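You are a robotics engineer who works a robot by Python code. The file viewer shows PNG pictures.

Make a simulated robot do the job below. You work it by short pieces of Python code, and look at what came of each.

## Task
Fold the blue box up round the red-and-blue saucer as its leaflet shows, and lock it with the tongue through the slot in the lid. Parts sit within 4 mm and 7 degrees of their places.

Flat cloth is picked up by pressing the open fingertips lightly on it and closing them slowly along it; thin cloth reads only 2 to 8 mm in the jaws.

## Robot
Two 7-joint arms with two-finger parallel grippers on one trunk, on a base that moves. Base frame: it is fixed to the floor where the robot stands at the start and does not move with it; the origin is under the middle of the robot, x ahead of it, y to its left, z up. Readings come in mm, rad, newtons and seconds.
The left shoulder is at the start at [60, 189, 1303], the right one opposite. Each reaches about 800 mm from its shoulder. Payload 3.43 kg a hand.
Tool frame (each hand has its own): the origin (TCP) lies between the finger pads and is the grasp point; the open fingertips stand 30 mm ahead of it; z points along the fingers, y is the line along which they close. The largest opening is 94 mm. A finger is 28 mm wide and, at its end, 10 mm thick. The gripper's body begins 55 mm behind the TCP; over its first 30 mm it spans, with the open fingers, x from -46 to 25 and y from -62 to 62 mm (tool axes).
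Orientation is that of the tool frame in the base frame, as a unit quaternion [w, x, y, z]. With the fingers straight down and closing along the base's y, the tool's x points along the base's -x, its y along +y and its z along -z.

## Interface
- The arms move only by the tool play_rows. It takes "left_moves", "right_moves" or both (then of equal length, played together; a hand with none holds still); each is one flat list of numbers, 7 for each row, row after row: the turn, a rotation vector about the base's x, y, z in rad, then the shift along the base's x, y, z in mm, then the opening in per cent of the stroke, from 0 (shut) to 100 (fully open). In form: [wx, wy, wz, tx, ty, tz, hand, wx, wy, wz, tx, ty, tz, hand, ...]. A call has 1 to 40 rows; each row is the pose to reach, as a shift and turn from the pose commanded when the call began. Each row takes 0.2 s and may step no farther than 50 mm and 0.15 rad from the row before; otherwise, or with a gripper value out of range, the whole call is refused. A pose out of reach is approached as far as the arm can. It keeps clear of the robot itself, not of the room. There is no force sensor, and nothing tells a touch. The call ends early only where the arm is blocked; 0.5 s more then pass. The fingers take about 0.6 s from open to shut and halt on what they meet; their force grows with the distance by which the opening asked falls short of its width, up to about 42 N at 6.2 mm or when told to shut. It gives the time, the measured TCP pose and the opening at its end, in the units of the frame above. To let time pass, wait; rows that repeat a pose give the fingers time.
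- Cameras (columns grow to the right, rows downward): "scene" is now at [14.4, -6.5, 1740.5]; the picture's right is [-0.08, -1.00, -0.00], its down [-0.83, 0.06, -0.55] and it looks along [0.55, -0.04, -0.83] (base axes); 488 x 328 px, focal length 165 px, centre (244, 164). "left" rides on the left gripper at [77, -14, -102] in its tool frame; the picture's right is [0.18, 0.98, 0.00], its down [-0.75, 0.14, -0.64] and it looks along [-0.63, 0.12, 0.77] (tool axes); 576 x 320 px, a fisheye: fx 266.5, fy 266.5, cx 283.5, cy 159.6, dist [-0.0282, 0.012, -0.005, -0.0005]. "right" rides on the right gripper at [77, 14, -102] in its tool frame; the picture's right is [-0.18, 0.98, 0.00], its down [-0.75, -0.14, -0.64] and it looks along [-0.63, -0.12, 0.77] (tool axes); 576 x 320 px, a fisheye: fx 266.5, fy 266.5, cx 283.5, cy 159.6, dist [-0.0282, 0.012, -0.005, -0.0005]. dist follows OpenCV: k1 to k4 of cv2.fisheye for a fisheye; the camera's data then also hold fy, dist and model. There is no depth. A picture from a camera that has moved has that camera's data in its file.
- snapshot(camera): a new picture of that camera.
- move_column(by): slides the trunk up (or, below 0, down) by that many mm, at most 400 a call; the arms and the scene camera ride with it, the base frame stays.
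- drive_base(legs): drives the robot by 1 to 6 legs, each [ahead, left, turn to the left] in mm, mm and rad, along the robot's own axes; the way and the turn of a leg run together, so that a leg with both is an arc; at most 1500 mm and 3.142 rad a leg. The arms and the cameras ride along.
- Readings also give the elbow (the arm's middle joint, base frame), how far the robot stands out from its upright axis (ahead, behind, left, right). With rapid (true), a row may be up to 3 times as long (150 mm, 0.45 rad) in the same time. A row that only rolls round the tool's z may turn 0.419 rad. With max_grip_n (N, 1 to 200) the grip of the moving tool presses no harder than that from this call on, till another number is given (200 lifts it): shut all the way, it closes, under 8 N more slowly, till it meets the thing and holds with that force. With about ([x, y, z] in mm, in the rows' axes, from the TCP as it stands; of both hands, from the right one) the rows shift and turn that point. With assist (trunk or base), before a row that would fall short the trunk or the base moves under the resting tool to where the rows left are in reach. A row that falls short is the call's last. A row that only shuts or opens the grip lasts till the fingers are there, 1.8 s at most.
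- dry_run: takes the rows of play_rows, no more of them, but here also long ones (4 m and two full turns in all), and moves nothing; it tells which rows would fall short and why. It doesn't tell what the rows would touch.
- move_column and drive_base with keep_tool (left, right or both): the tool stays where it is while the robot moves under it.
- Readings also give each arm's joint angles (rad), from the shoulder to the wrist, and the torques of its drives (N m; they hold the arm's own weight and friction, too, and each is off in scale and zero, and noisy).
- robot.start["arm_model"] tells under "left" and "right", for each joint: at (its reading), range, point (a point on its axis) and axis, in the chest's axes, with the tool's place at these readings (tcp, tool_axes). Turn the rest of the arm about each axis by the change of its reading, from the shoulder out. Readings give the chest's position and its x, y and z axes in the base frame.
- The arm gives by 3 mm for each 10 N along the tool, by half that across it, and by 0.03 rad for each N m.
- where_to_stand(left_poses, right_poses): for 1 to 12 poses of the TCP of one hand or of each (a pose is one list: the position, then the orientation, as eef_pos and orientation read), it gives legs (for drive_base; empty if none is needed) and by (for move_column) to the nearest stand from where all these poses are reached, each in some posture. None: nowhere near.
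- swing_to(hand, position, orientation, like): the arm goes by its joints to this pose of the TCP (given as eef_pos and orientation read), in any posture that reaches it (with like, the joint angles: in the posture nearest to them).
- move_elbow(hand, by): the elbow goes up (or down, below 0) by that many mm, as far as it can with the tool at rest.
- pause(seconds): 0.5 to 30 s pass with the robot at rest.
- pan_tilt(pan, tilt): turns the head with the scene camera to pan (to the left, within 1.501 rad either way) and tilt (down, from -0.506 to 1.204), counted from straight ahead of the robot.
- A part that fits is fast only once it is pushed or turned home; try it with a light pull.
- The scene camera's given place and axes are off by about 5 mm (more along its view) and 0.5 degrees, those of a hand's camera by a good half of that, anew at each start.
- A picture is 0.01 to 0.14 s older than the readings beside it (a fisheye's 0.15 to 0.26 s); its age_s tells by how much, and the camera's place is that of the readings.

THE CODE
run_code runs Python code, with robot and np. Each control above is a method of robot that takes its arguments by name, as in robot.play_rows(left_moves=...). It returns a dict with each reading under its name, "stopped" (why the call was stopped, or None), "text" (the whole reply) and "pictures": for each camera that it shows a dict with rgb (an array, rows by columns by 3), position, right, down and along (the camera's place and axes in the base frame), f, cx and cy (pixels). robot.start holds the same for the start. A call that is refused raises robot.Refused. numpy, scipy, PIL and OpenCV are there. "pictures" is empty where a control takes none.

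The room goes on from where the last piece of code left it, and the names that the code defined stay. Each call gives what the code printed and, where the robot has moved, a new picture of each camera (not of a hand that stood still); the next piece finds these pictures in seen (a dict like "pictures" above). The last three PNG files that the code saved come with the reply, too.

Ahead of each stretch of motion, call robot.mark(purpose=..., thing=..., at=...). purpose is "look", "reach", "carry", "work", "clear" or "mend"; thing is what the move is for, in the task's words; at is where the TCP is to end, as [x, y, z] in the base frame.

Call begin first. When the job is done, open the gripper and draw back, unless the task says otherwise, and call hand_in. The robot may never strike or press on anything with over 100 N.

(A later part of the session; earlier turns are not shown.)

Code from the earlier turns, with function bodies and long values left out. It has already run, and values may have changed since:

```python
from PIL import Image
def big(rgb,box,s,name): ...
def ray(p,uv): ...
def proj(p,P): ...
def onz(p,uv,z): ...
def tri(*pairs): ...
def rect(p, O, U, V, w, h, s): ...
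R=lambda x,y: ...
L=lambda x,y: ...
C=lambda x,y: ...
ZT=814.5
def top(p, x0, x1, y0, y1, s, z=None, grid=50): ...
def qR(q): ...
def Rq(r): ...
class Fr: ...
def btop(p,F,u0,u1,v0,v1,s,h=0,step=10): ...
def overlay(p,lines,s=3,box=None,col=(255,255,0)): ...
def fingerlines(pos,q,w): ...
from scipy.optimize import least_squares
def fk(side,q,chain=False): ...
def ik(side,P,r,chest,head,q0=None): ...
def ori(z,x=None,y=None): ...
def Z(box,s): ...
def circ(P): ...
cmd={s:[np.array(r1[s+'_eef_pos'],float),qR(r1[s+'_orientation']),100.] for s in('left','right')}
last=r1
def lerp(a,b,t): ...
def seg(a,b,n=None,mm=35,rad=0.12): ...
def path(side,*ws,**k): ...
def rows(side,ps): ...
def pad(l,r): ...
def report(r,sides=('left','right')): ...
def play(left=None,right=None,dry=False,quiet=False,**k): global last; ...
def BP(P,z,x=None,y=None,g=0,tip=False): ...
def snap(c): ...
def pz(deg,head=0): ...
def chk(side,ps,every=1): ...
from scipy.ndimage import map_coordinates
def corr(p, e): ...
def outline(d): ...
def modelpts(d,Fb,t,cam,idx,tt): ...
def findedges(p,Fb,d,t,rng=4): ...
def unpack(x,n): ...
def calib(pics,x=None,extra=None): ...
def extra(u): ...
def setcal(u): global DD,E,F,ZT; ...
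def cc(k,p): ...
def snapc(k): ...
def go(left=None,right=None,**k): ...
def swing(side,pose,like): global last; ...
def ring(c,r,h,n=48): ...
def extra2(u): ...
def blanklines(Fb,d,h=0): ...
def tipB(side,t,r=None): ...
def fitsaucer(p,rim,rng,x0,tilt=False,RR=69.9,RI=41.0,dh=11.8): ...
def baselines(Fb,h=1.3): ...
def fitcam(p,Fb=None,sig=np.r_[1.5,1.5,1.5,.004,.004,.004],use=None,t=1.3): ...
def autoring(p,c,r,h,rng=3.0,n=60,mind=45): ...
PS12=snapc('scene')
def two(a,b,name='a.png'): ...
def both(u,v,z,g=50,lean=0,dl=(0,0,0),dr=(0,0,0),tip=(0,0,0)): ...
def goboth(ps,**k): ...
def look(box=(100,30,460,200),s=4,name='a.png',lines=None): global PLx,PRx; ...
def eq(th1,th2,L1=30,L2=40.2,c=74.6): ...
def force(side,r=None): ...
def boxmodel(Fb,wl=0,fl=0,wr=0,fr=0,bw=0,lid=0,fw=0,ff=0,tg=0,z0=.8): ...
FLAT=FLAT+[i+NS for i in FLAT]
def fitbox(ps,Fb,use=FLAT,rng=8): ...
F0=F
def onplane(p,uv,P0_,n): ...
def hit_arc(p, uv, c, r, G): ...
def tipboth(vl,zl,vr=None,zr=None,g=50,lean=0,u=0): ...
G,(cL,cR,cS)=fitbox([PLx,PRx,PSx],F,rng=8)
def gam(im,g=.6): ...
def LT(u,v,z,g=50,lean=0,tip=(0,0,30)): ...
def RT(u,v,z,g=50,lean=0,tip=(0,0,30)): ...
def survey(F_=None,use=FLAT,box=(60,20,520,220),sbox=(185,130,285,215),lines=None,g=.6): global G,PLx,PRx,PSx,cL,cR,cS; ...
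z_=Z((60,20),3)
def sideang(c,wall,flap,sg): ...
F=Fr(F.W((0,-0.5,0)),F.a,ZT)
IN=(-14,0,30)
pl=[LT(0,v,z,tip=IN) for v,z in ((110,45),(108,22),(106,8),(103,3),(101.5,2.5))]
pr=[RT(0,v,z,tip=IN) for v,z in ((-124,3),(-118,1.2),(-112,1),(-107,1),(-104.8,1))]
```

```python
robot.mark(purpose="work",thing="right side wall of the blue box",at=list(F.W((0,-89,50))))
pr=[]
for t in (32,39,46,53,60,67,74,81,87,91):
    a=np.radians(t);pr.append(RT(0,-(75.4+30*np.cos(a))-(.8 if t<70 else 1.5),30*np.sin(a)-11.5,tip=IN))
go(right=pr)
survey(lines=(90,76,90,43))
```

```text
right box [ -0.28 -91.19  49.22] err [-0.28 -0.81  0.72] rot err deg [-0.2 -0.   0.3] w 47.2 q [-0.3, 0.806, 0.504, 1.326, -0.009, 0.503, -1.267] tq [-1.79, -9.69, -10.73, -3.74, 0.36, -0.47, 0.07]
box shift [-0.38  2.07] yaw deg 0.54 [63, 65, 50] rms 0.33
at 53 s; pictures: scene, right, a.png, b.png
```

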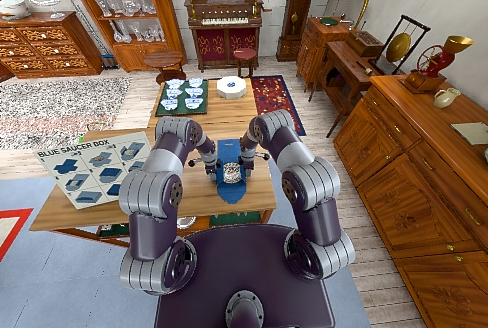

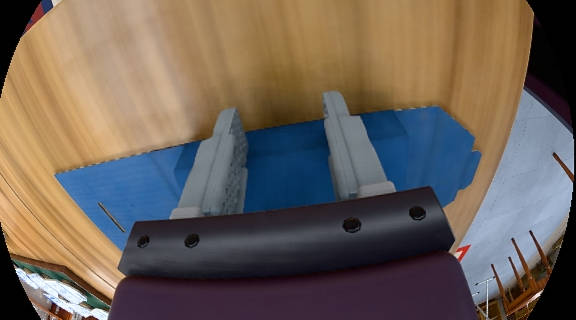

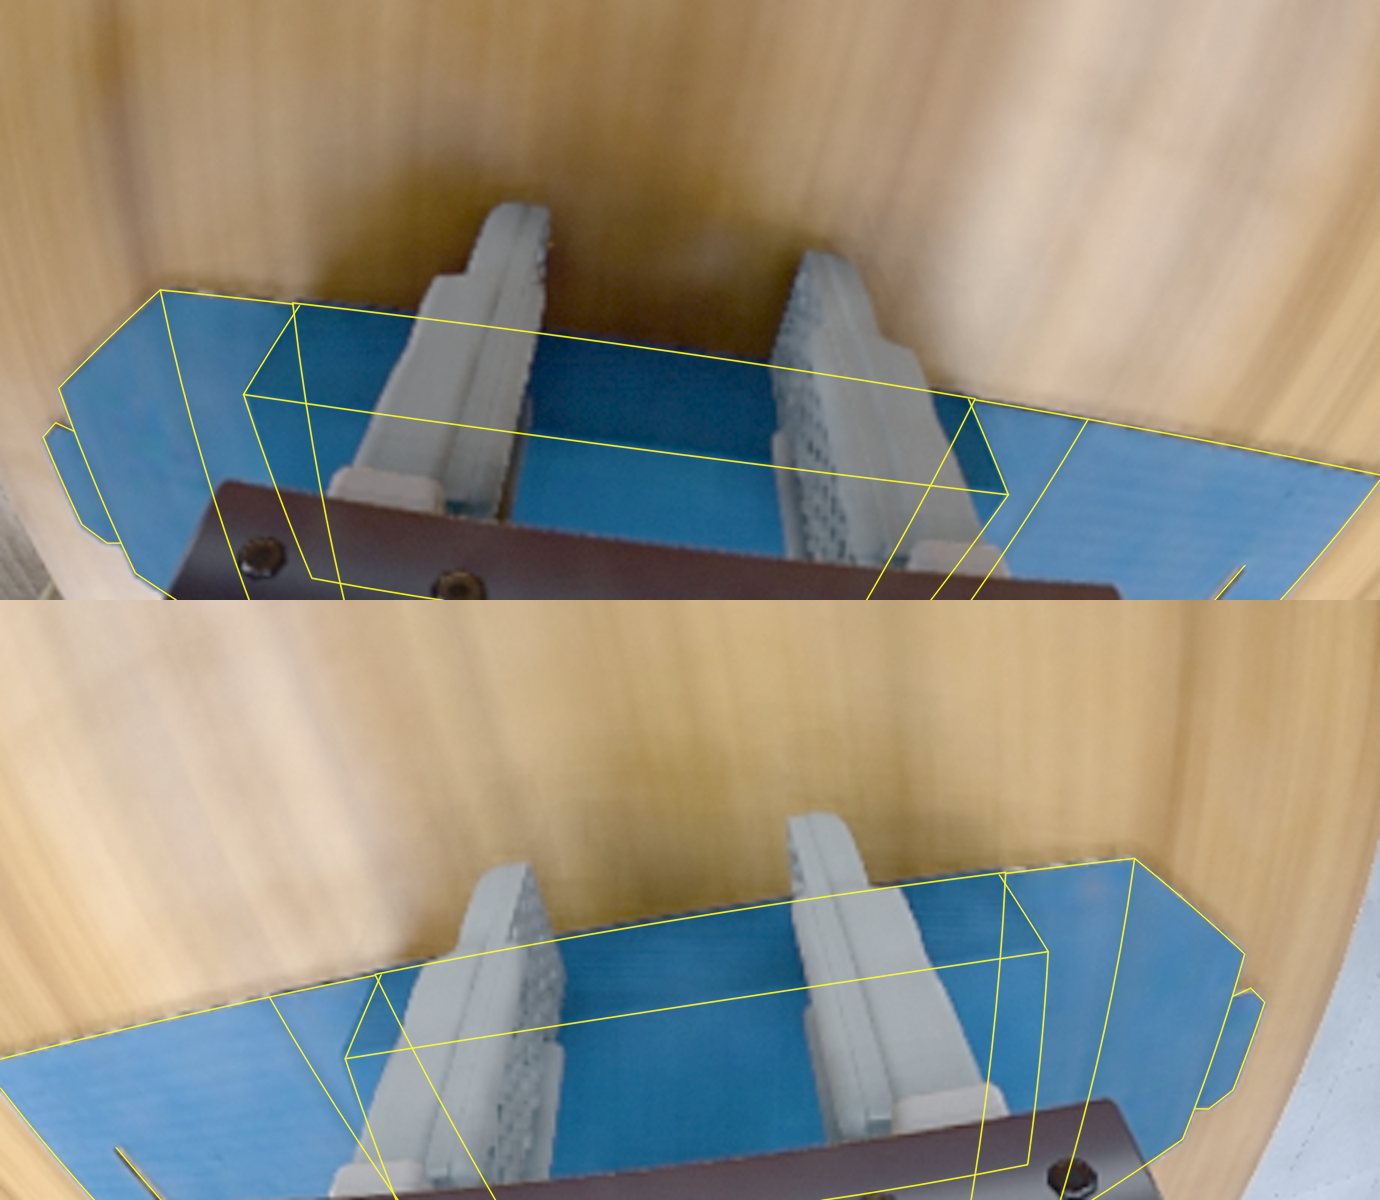

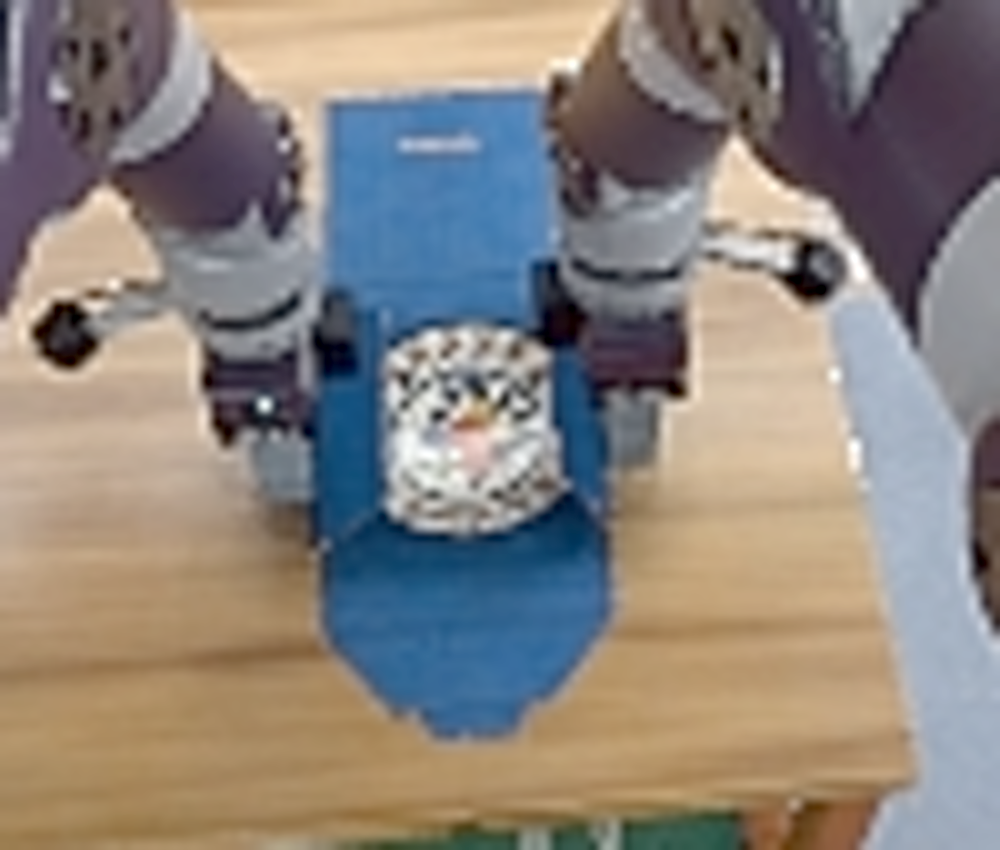

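```python
def tipsG():
    for s,c in(('left',cL),('right',cR)):
        p=PLx if s=='left' else PRx
        # tool point carried by the camera correction
        X=np.array(last[s+'_eef_pos'])+qR(last[s+'_orientation']).apply(np.array(IN,float))
        M0=np.array([p['right'],p['down'],p['along']]).T;M1=np.array([c['right'],c['down'],c['along']]).T
        print(s,'reading',G.B(X),'by camera',G.B(c['position']+M1@M0.T@(X-p['position'])))
tipsG();report(last)
def whiteedge(p,c,r,h,angs,rng=2.5,G_=None):
    G_=G_ or G;t=np.radians(np.array(angs,float));P=G_.W(np.c_[c[0]+r*np.cos(t),c[1]+r*np.sin(t),h+0*t]);Q=G_.W(np.c_[c[0]+(r+1)*np.cos(t),c[1]+(r+1)*np.sin(t),h+0*t])
    uv=proj(p,P);nn=proj(p,Q)-uv;nn/=np.linalg.norm(nn,axis=1)[:,None];g=p['rgb'][...,0].astype(float);ss=np.arange(-rng,rng+.01,.1);out=[]
    for a,b in zip(uv,nn):
        q=a+ss[:,None]*b;f=map_coordinates(g,[q[:,1],q[:,0]],order=1);k=np.where((f[:-1]>110)&(f[1:]<=110))[0]
        if len(k): out.append(q[k[-1]])
    return np.array(out)
e=whiteedge(cS,(-2,-8),65,19,list(range(-35,36,5))+list(range(145,216,5)))
P=G.B(onz(cS,e,ZT+19));s=least_squares(lambda x:np.linalg.norm(P[:,:2]-x[:2],axis=1)-x[2],[0,0,65]);print(s.x,np.std(s.fun))
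c12=fitcam(PS12,F0);e=whiteedge(c12,(0,0),65,19,list(range(-35,36,5))+list(range(145,216,5)),G_=F0)
P=F0.B(onz(c12,e,ZT+19));s=least_squares(lambda x:np.linalg.norm(P[:,:2]-x[:2],axis=1)-x[2],[0,0,65]);print('reference (centred)',s.x,np.std(s.fun))
```

```text
left reading [ 2.09 73.54  2.08] by camera [ 1.08 72.83  2.43]
right reading [ -0.71 -79.34  19.18] by camera [  0.18 -78.75  18.84]
left box [ 1.05 89.56 32.12] err [ 0.05  0.56 -0.38] rot err deg [0.1 0.2 0.3] w 47.3 q [-0.164, 0.812, 0.546, 1.335, -0.003, 0.447, -1.398] tq [-1.29, -13.11, -9.23, -2.48, 0.14, 0.04, -0.07]
right box [ -0.28 -91.19  49.22] err [-0.28 -0.81  0.72] rot err deg [-0.2 -0.   0.3] w 47.2 q [-0.3, 0.806, 0.504, 1.326, -0.009, 0.503, -1.267] tq [-1.79, -9.69, -10.73, -3.74, 0.36, -0.47, 0.07]
[-1.49 -2.65 62.87] 2.1355968179268454
fitcam n 166 rms 0.12 [0.07 0.12 0.02] [-0.03 -0.01 -0.  ]
reference (centred) [-0.82  0.67 65.68] 0.8018083346659942
at 53 s; pictures: none, as the robot has not moved
```

```python
c0=cmd['right']
go(right=[[c0[0]+F.D((0,dv,dz)),c0[1],50] for dv,dz in ((3,0),(6,0),(8.5,0))])
survey();tipsG()
big(cS['rgb'],(210,152,256,194),22,'c.png')
```

```text
right box [ -0.09 -80.82  49.82] err [-0.09  1.06  1.32] rot err deg [-0.3  0.   0. ] w 46.9 q [-0.319, 0.812, 0.501, 1.319, -0.01, 0.511, -1.244] tq [-2.38, -9.17, -9.31, -2.74, 0.56, -0.37, -0.01]
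box shift [-1.08  1.6 ] yaw deg 0.3 [62, 66, 49] rms 0.27
left reading [ 2.41 74.19  2.08] by camera [ 1.39 72.91  2.75]
right reading [  0.6  -68.55  19.75] by camera [  1.84 -67.39  18.43]
at 54 s; pictures: scene, right, a.png, b.png, c.png
```

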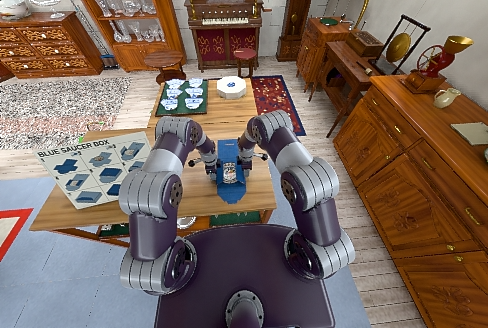

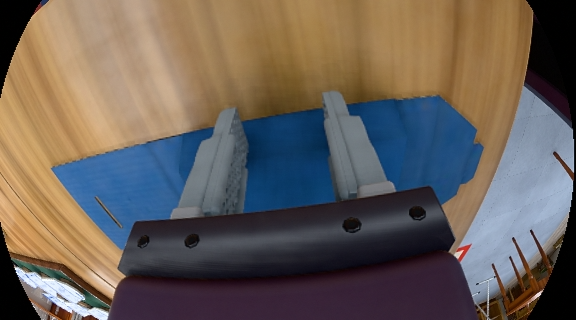

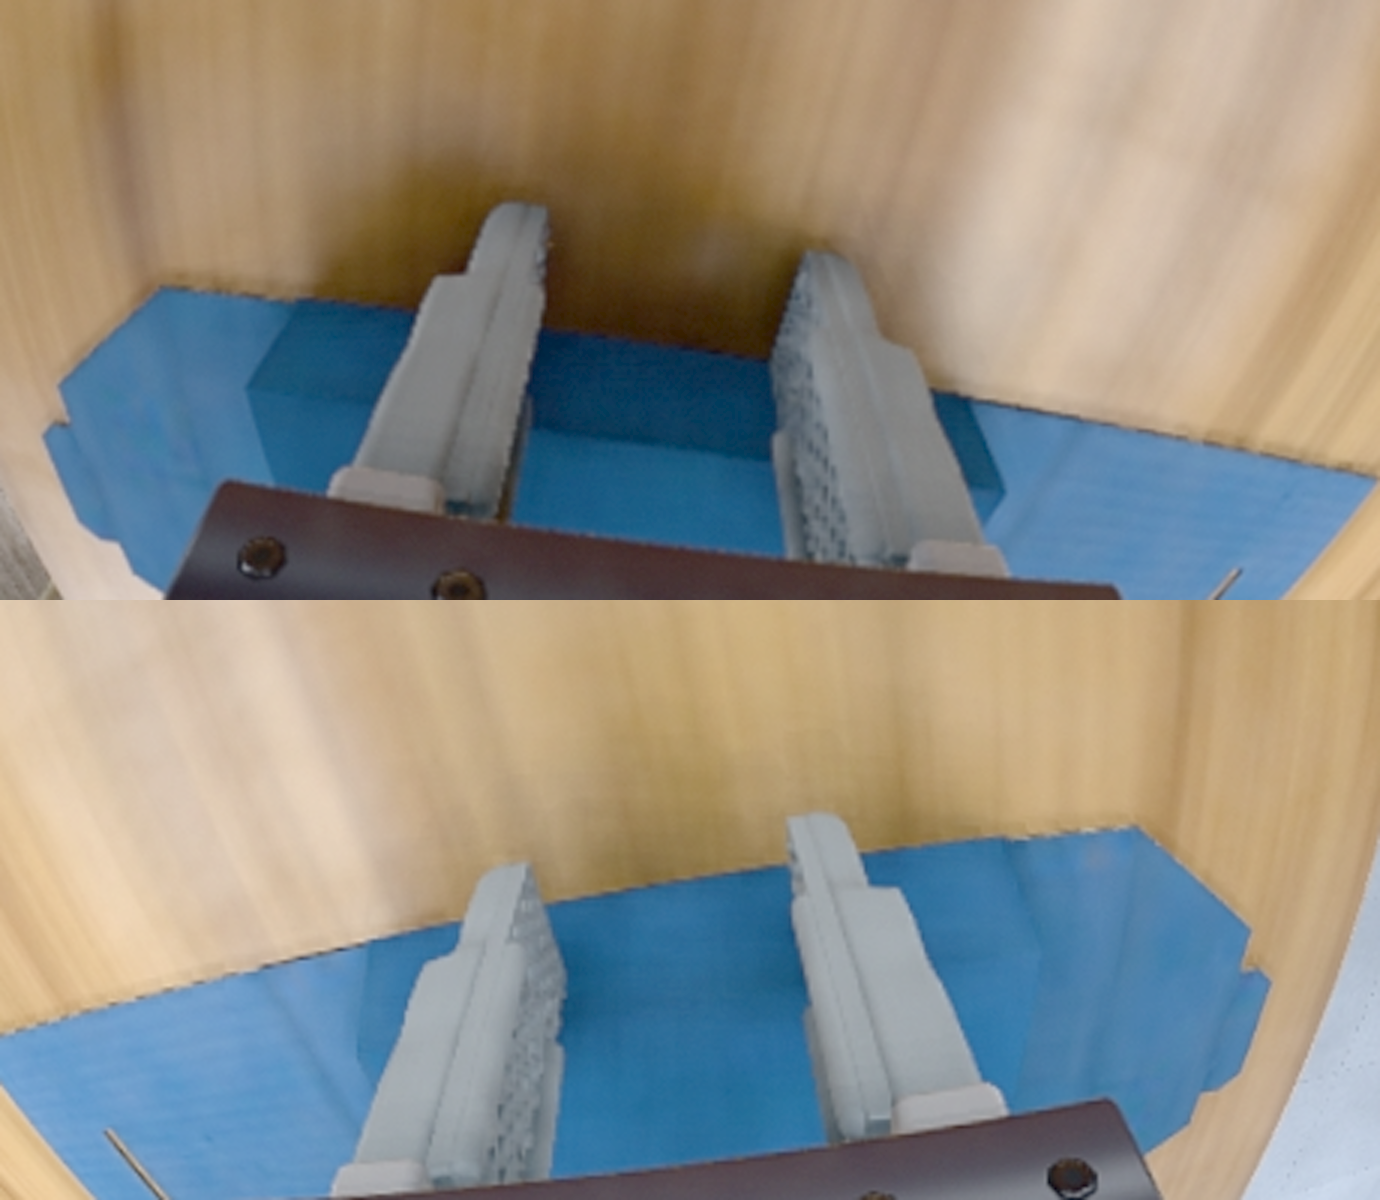

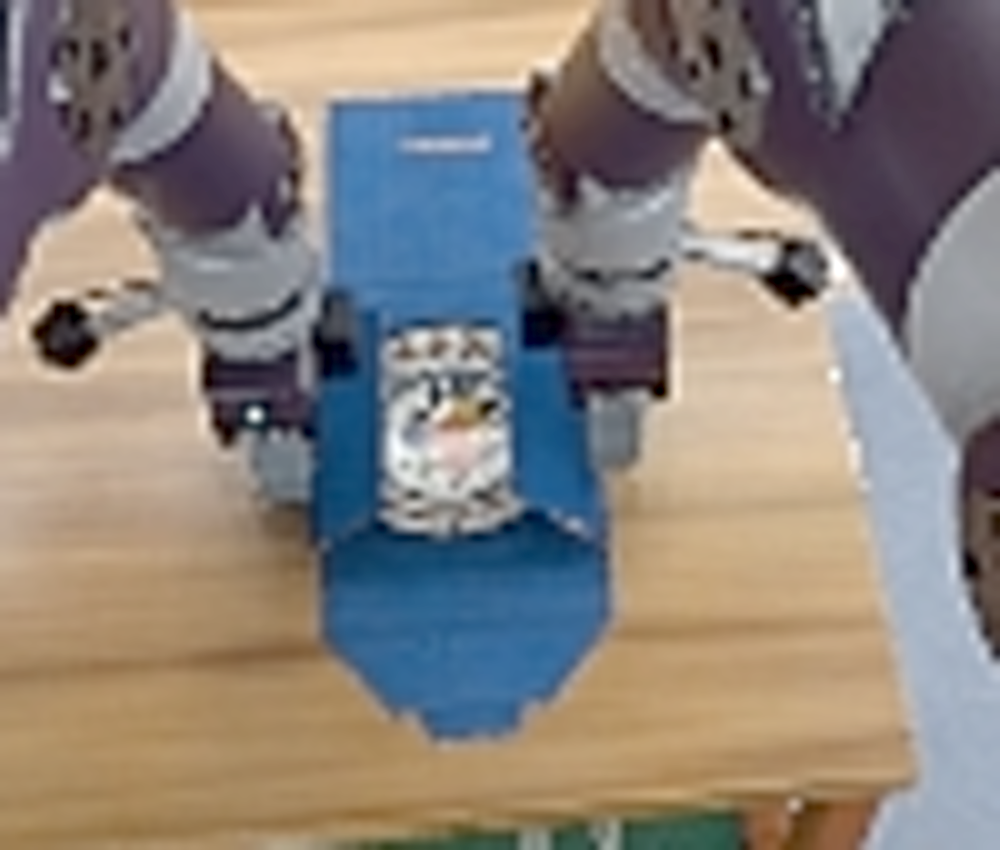

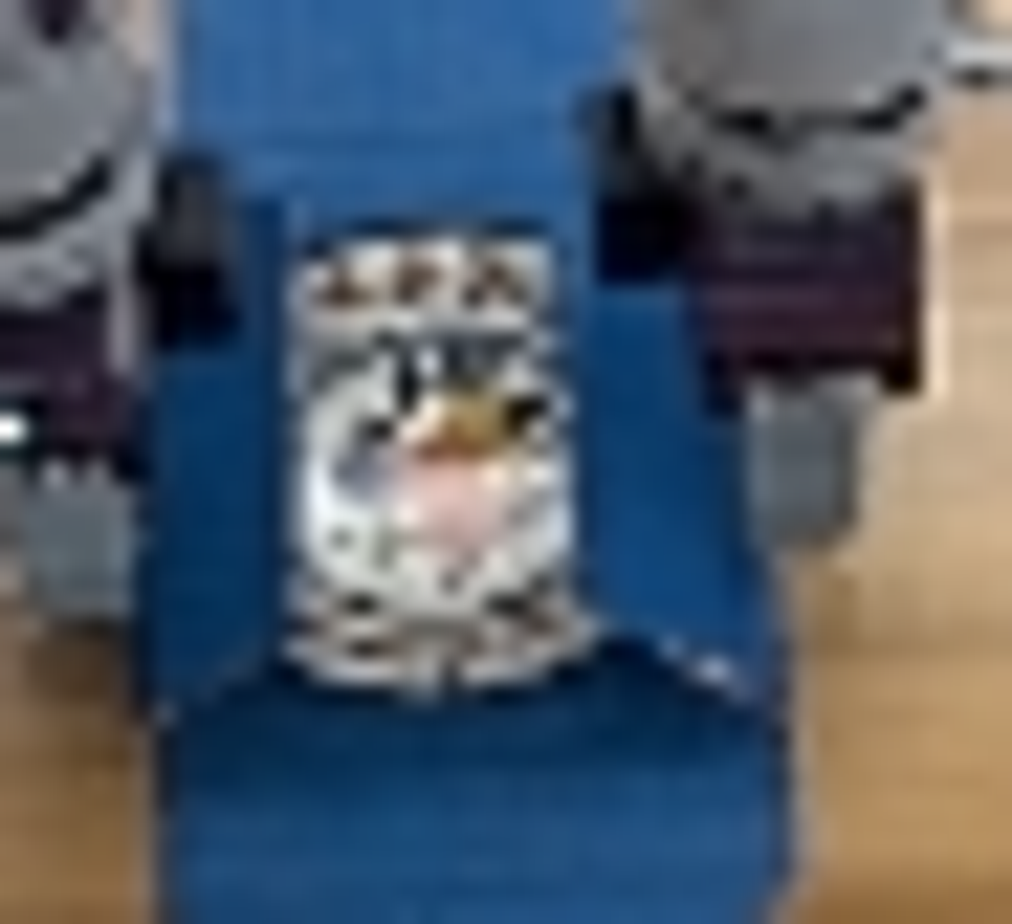

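```python
F=Fr(F.W((-0.7,1.0,0)),F.a+np.radians(.15),ZT)
robot.mark(purpose="clear",thing="side walls of the blue box",at=list(F.W((0,100,120))))
pl=[LT(0,v,z,tip=IN) for v,z in ((82,5),(92,12),(101,30),(100,62),(84,92))]
pr=[RT(0,v,z,tip=IN) for v,z in ((-77,20),(-89,21),(-101,32),(-102,62),(-86,92))]
go(left=pl,right=pr)
survey()
```

```text
left box [  2.4  100.89 122.52] err [1.4  2.89 0.52] rot err deg [ 0.  0. -0.] w 47.0 q [-0.138, 0.585, 0.504, 1.463, -0.002, 0.59, -1.429] tq [0.99, -12.43, -10.06, -3.2, -0.01, 0.0, -0.08]
right box [ -0.48 -99.23 125.02] err [-0.48  0.77  3.02] rot err deg [-0.2 -0.  -0.2] w 46.9 q [-0.283, 0.621, 0.471, 1.428, -0.003, 0.618, -1.285] tq [0.18, -8.71, -9.87, -2.97, 0.01, 0.09, -0.06]
box shift [-1.48  2.43] yaw deg -0.17 [69, 78, 61] rms 0.24
at 56 s; pictures: scene, right, left, a.png, b.png
```

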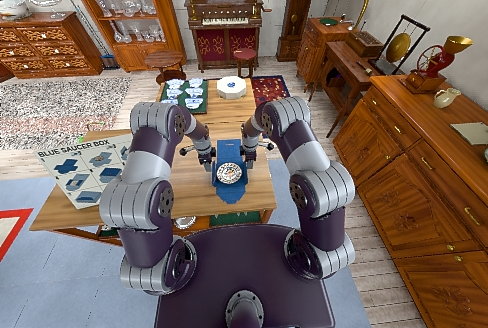

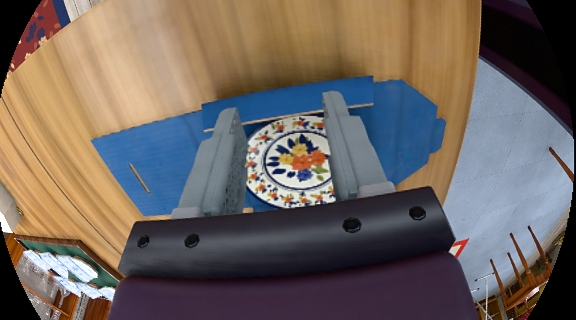

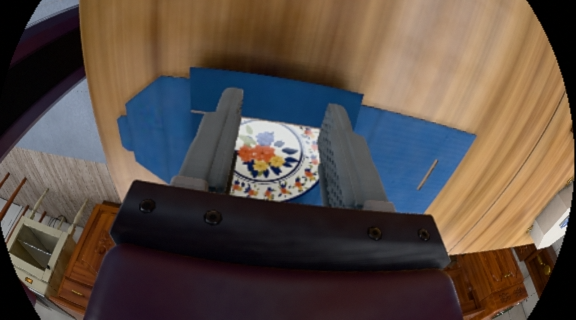

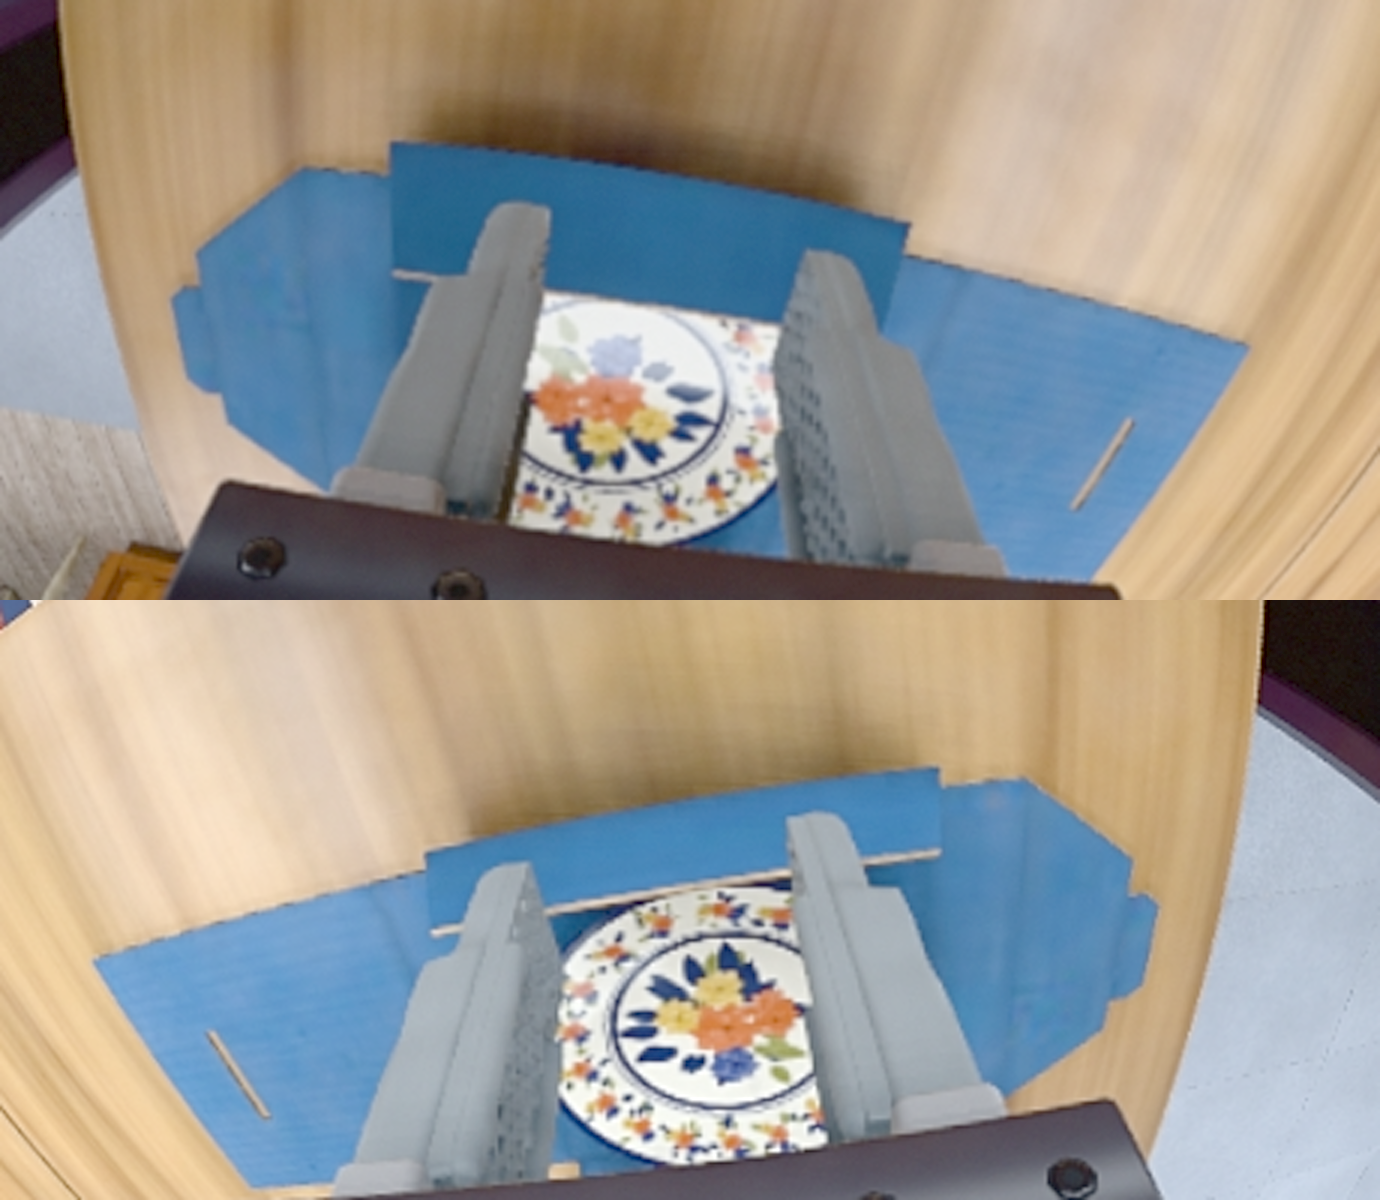

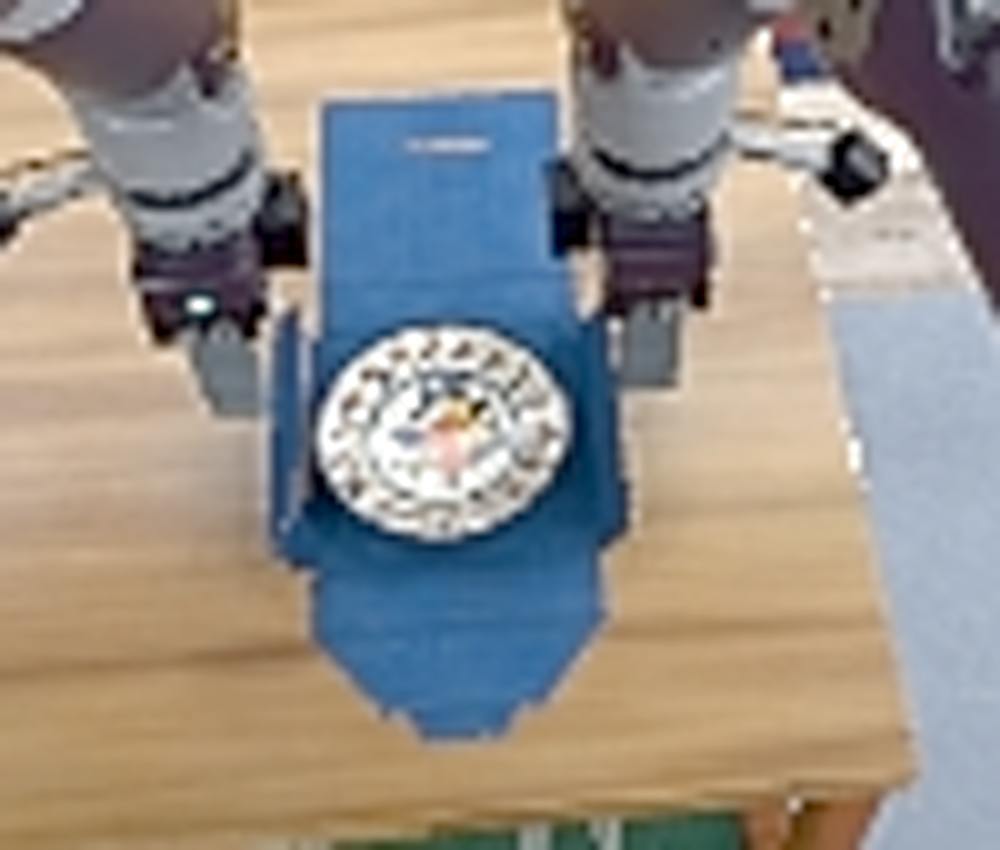

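```python
sideang(cL,[(z_(391,143),-73.4),(z_(910,224),73.4)],[(z_(394,273),-62)],1)
sideang(cR,[(z_(939,168),-73.4),(z_(426,255),73.4)],[(z_(941,253),-62),(z_(431,333),62)],-1)
F=G
def saucer(c0=(0,2)):
    for it in range(2):
        rR=autoring(cR,c0,40.7,7.8,4);rL=autoring(cL,c0,40.7,7.8,4)
        def f(x):
            return np.concatenate([np.linalg.norm(F.B(onz(c,r,ZT+x[2]))[:,:2]-x[:2],axis=1)-x[3] for c,r in((cR,rR),(cL,rL)) if len(r)]+[[(x[2]-7.8)/2,(x[3]-40.7)/1]])
        s=least_squares(f,[c0[0],c0[1],7.8,40.7],loss='soft_l1',f_scale=.4);c0=s.x[:2]
    print('saucer',s.x,len(rR),len(rL),np.median(np.abs(s.fun)));return s.x
sx=saucer((-2,3))
```

```text
[array([-73.4 ,  92.5 ,  17.83]), array([73.4 , 95.34, 24.3 ])] [array([-62.  ,  71.19,  51.97])] [46.76 76.28] 0.7694493979588469
[array([-73.4 , -90.77,  22.28]), array([ 73.4 , -92.03,  26.73])] [array([-62.  , -86.36,  61.64]), array([ 62.  , -89.46,  66.65])] [54.89 39.71] 0.6470827286430967
saucer [-0.51  4.31  8.79 40.42] 45 30 0.1483436344720559
at 56 s; pictures: none, as the robot has not moved
```

```python
OUT=(14,0,30)
robot.mark(purpose="mend",thing="left side flap of the blue box",at=list(F.W((0,118,31))))
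pl=[LT(0,v,z,tip=OUT) for v,z in ((88,80),(70,68),(68,47),(79,45),(91,42),(103,36),(114,28),(124,19),(130,10),(132,3),(132,-0.3))]
pr=[cmd['right']]*6+[RT(0,v,z,g=g) for v,z,g in ((-88,90,46),(-66,86,40),(-40,80,36),(-14,66,32),(2,45,30))]
go(left=pl,right=pr)
survey()
```

```text
left box [  0.47 118.28  32.92] err [-0.53  0.28  3.22] rot err deg [-0.2 -0.   0.1] w 46.6 q [-0.091, 0.796, 0.562, 1.353, 0.002, 0.431, -1.482] tq [0.46, -11.42, -8.16, -2.23, -0.15, -0.75, 0.0]
right box [-1.65 -0.04 74.82] err [-1.65 -2.04 -0.18] rot err deg [-0.1  0.1 -0. ] w 27.9 q [-0.49, 0.848, 0.426, 1.225, 0.002, 0.642, -1.082] tq [0.21, -9.82, -10.09, -3.2, -0.02, -0.04, -0.07]
box shift [0.39 2.56] yaw deg 0.16 [57, 91, 30] rms 0.2
at 60 s; pictures: scene, right, left, a.png, b.png
```

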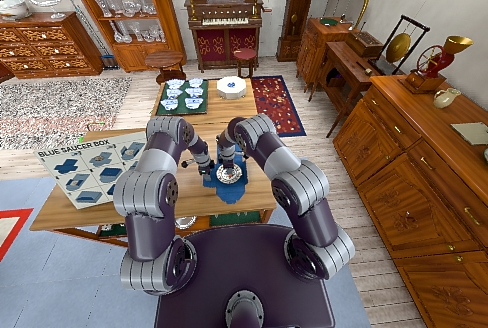

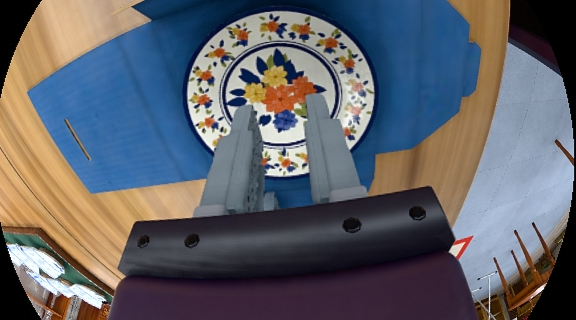

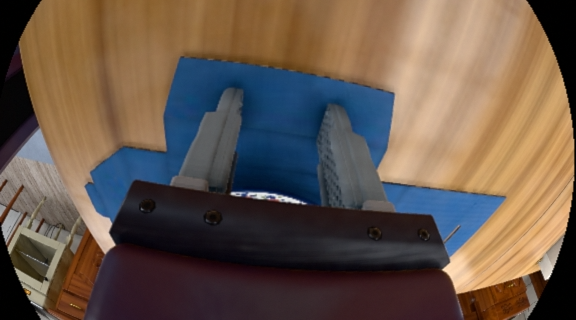

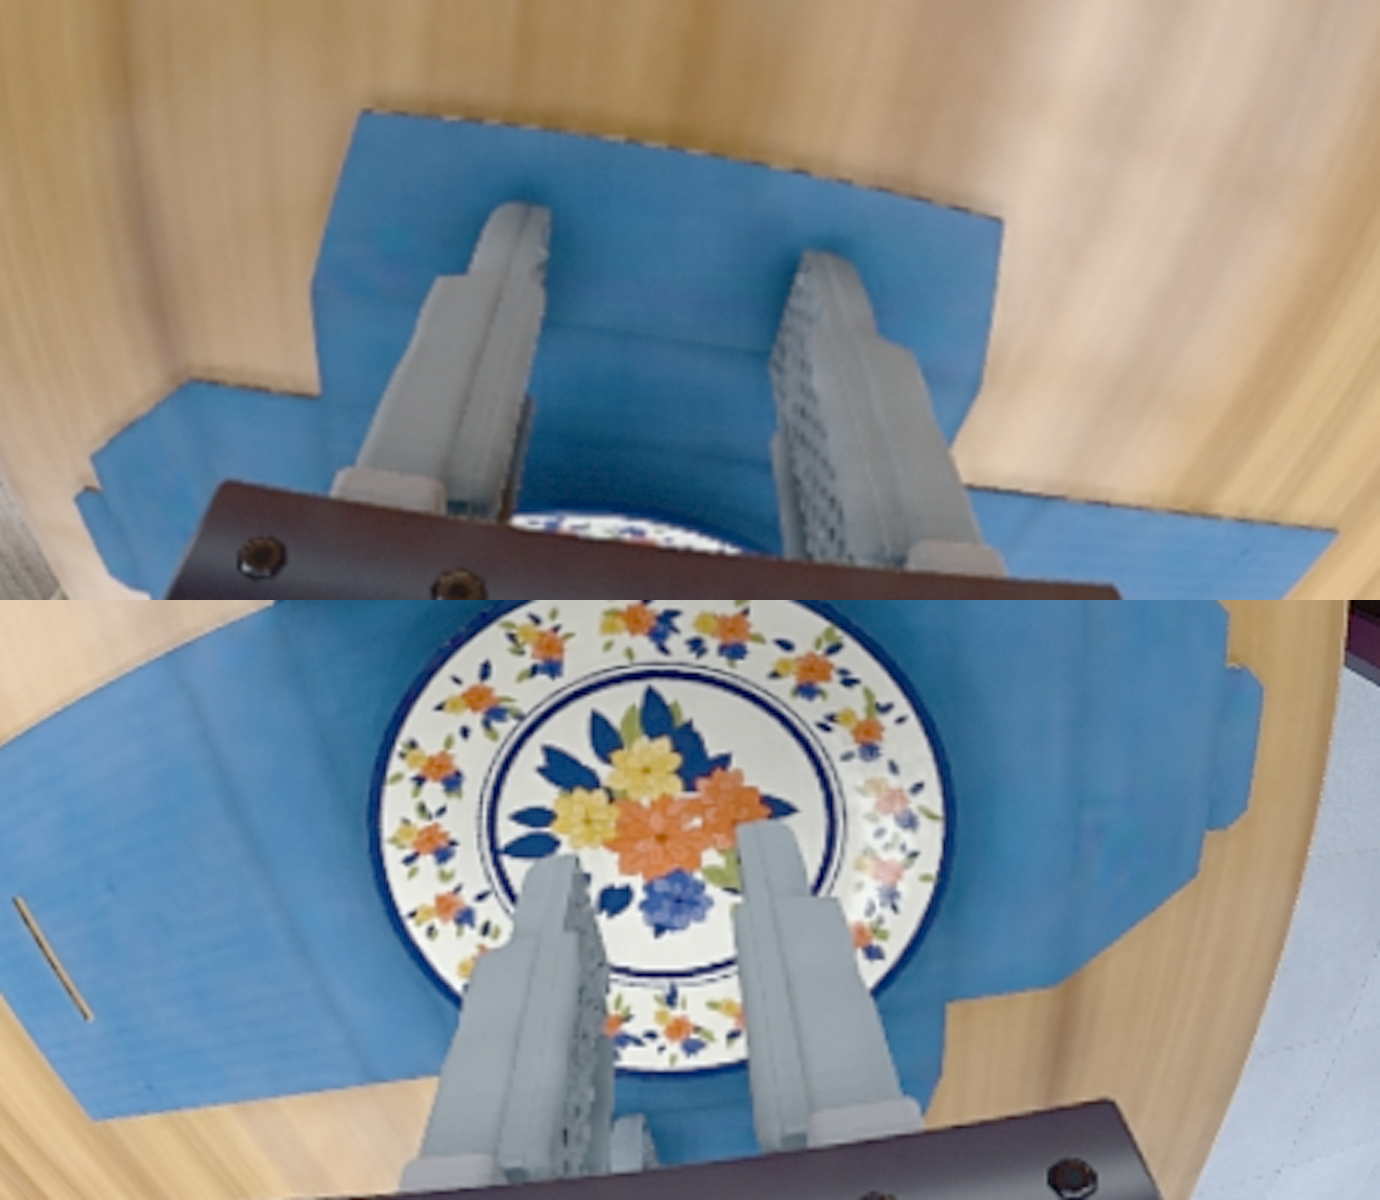

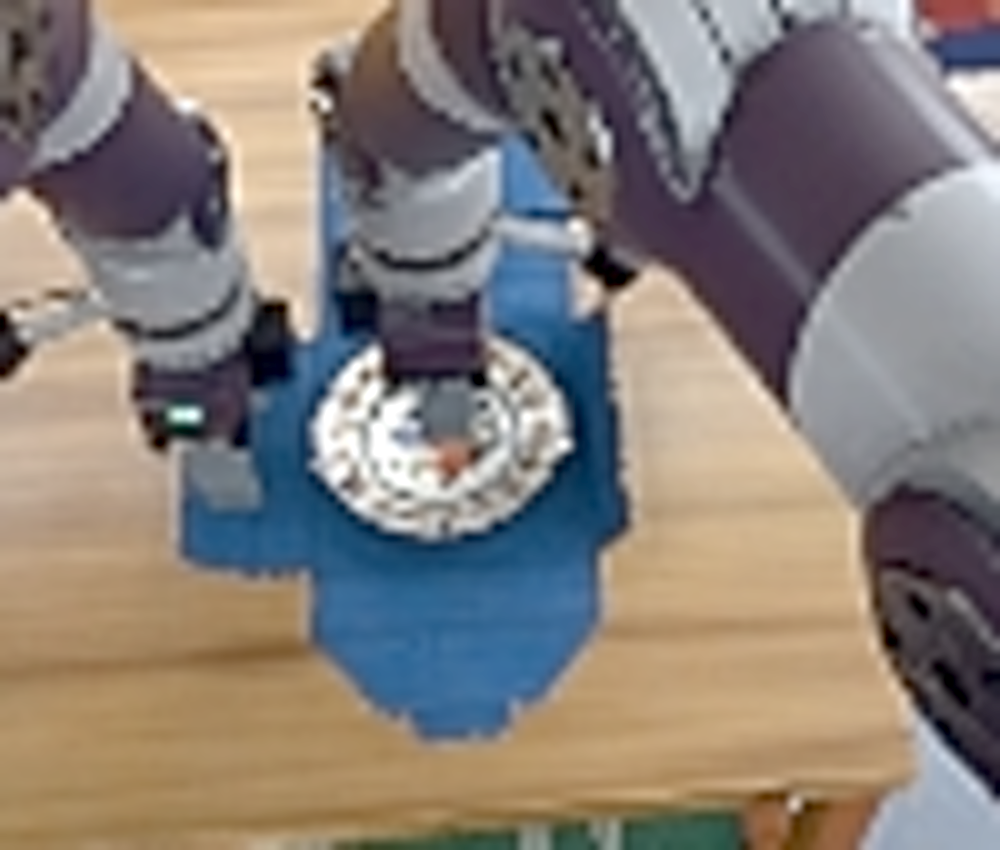

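```python
F=G
def saucerR(c,c0,r=40.7,h=8.0):
    for it in range(3):
        rR=autoring(c,c0,r,h,5 if it==0 else 3,n=90)
        def f(x): return np.r_[np.linalg.norm(F.B(onz(c,rR,ZT+x[2]))[:,:2]-x[:2],axis=1)-x[3],(x[2]-8)/1,(x[3]-40.6)/.5]
        s=least_squares(f,[c0[0],c0[1],h,r],loss='soft_l1',f_scale=.3);c0=s.x[:2]
    print('saucer',s.x,len(rR),np.median(np.abs(s.fun)));return s.x
LEFTSIDE=[2,3,4,5,6]
c2=fitcam(PRx,F,use=FLAT+LEFTSIDE)
sx=saucerR(c2,(0,4));saucerR(cR,(0,4))
Image.fromarray(gam(overlay(c2,boxmodel(F,0,0,55,40)+[ring(sx[:2],68.5,19.3),ring(sx[:2],40.6,8)],3,(0,0,576,230)))).save('a.png')
```

```text
fitcam n 95 rms 0.15 [0.89 2.79 0.08] [ 0.13 -0.26 -0.08]
saucer [-0.88  4.8   7.91 40.47] 40 0.11520247711282394
saucer [-0.29  4.78  7.95 40.54] 45 0.0524891851697058
at 60 s; pictures: a.png
```

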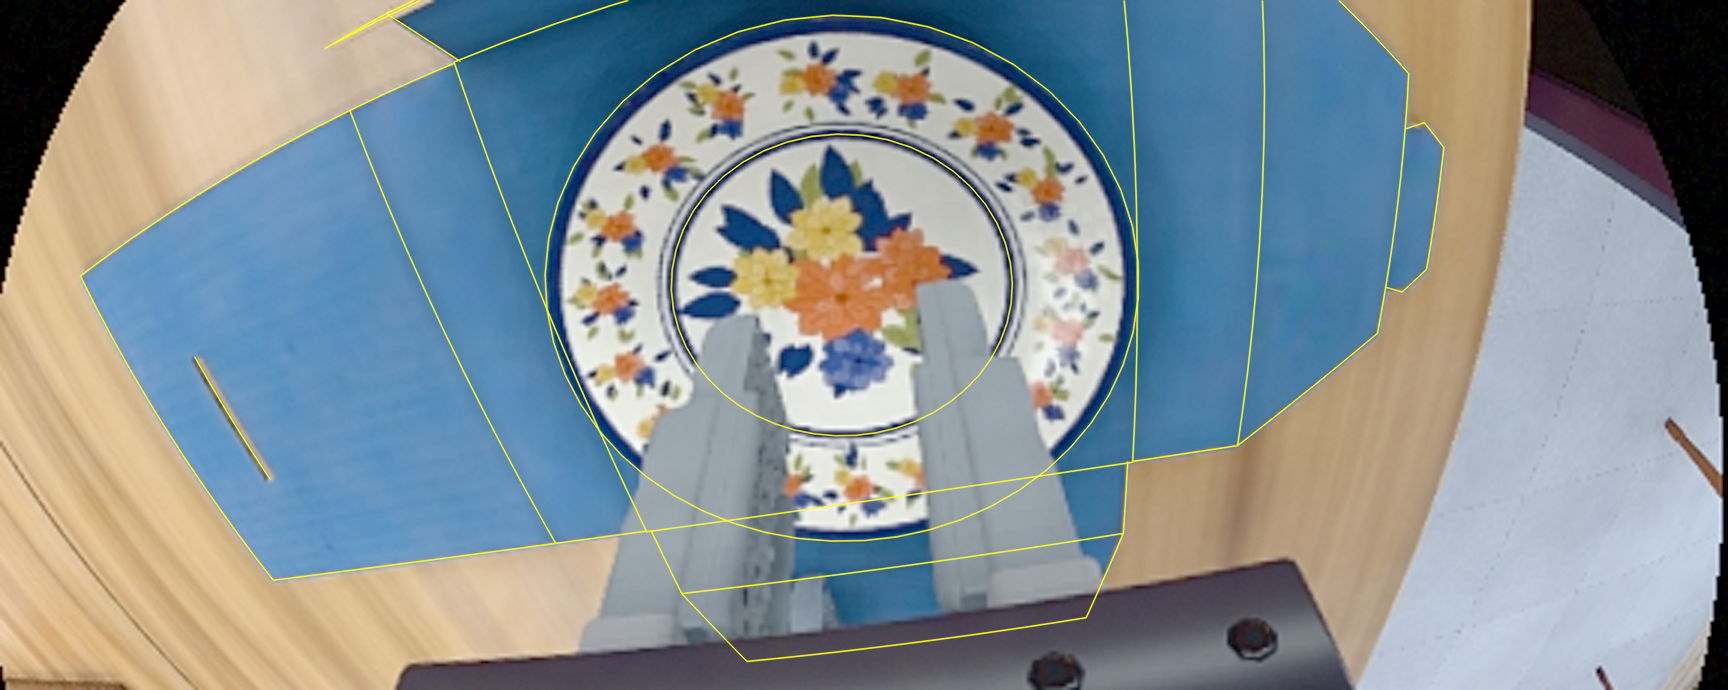

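```python
robot.mark(purpose="mend",thing="red-and-blue saucer",at=list(F.W((0,0,37))))
go(right=[RT(0,4,z,g=30) for z in (28,15,9,5.6)])
a=F.B(last['right_eef_pos']);c0=cmd['right']
go(right=[[c0[0]+F.D((.5*t,-4.2*t,0)),c0[1],30] for t in (.33,.67,1)])
print(F.B(last['right_eef_pos'])-a)
survey();F=G;saucerR(cR,(0,0));saucerR(fitcam(PRx,F,use=FLAT+LEFTSIDE),(0,0))
```

```text
right box [-2.23  4.81 39.32] err [-2.23  0.81  3.72] rot err deg [-0.1  0.1 -0.2] w 27.7 q [-0.501, 0.958, 0.422, 1.148, 0.0, 0.613, -1.07] tq [-0.12, -7.54, -8.22, -2.85, -0.02, -0.73, -0.02]
right box [ 0.88  2.35 39.72] err [0.38 2.55 4.12] rot err deg [ 0.2  0.  -0.2] w 28.5 q [-0.494, 0.963, 0.419, 1.143, 0.003, 0.616, -1.079] tq [2.41, -7.67, -6.59, -1.6, -0.72, -0.01, -0.12]
[ 3.11 -2.46  0.4 ]
box shift [ 0.5  -0.55] yaw deg -0.07 [57, 91, 30] rms 0.2
saucer [ 0.59  4.46  7.98 40.58] 13 0.0956788965675841
fitcam n 92 rms 0.14 [0.29 1.06 1.82] [0.25 0.05 0.03]
saucer [ 0.39  4.5   7.97 40.57] 13 0.10381679342007999
at 62 s; pictures: scene, right, a.png, b.png
```

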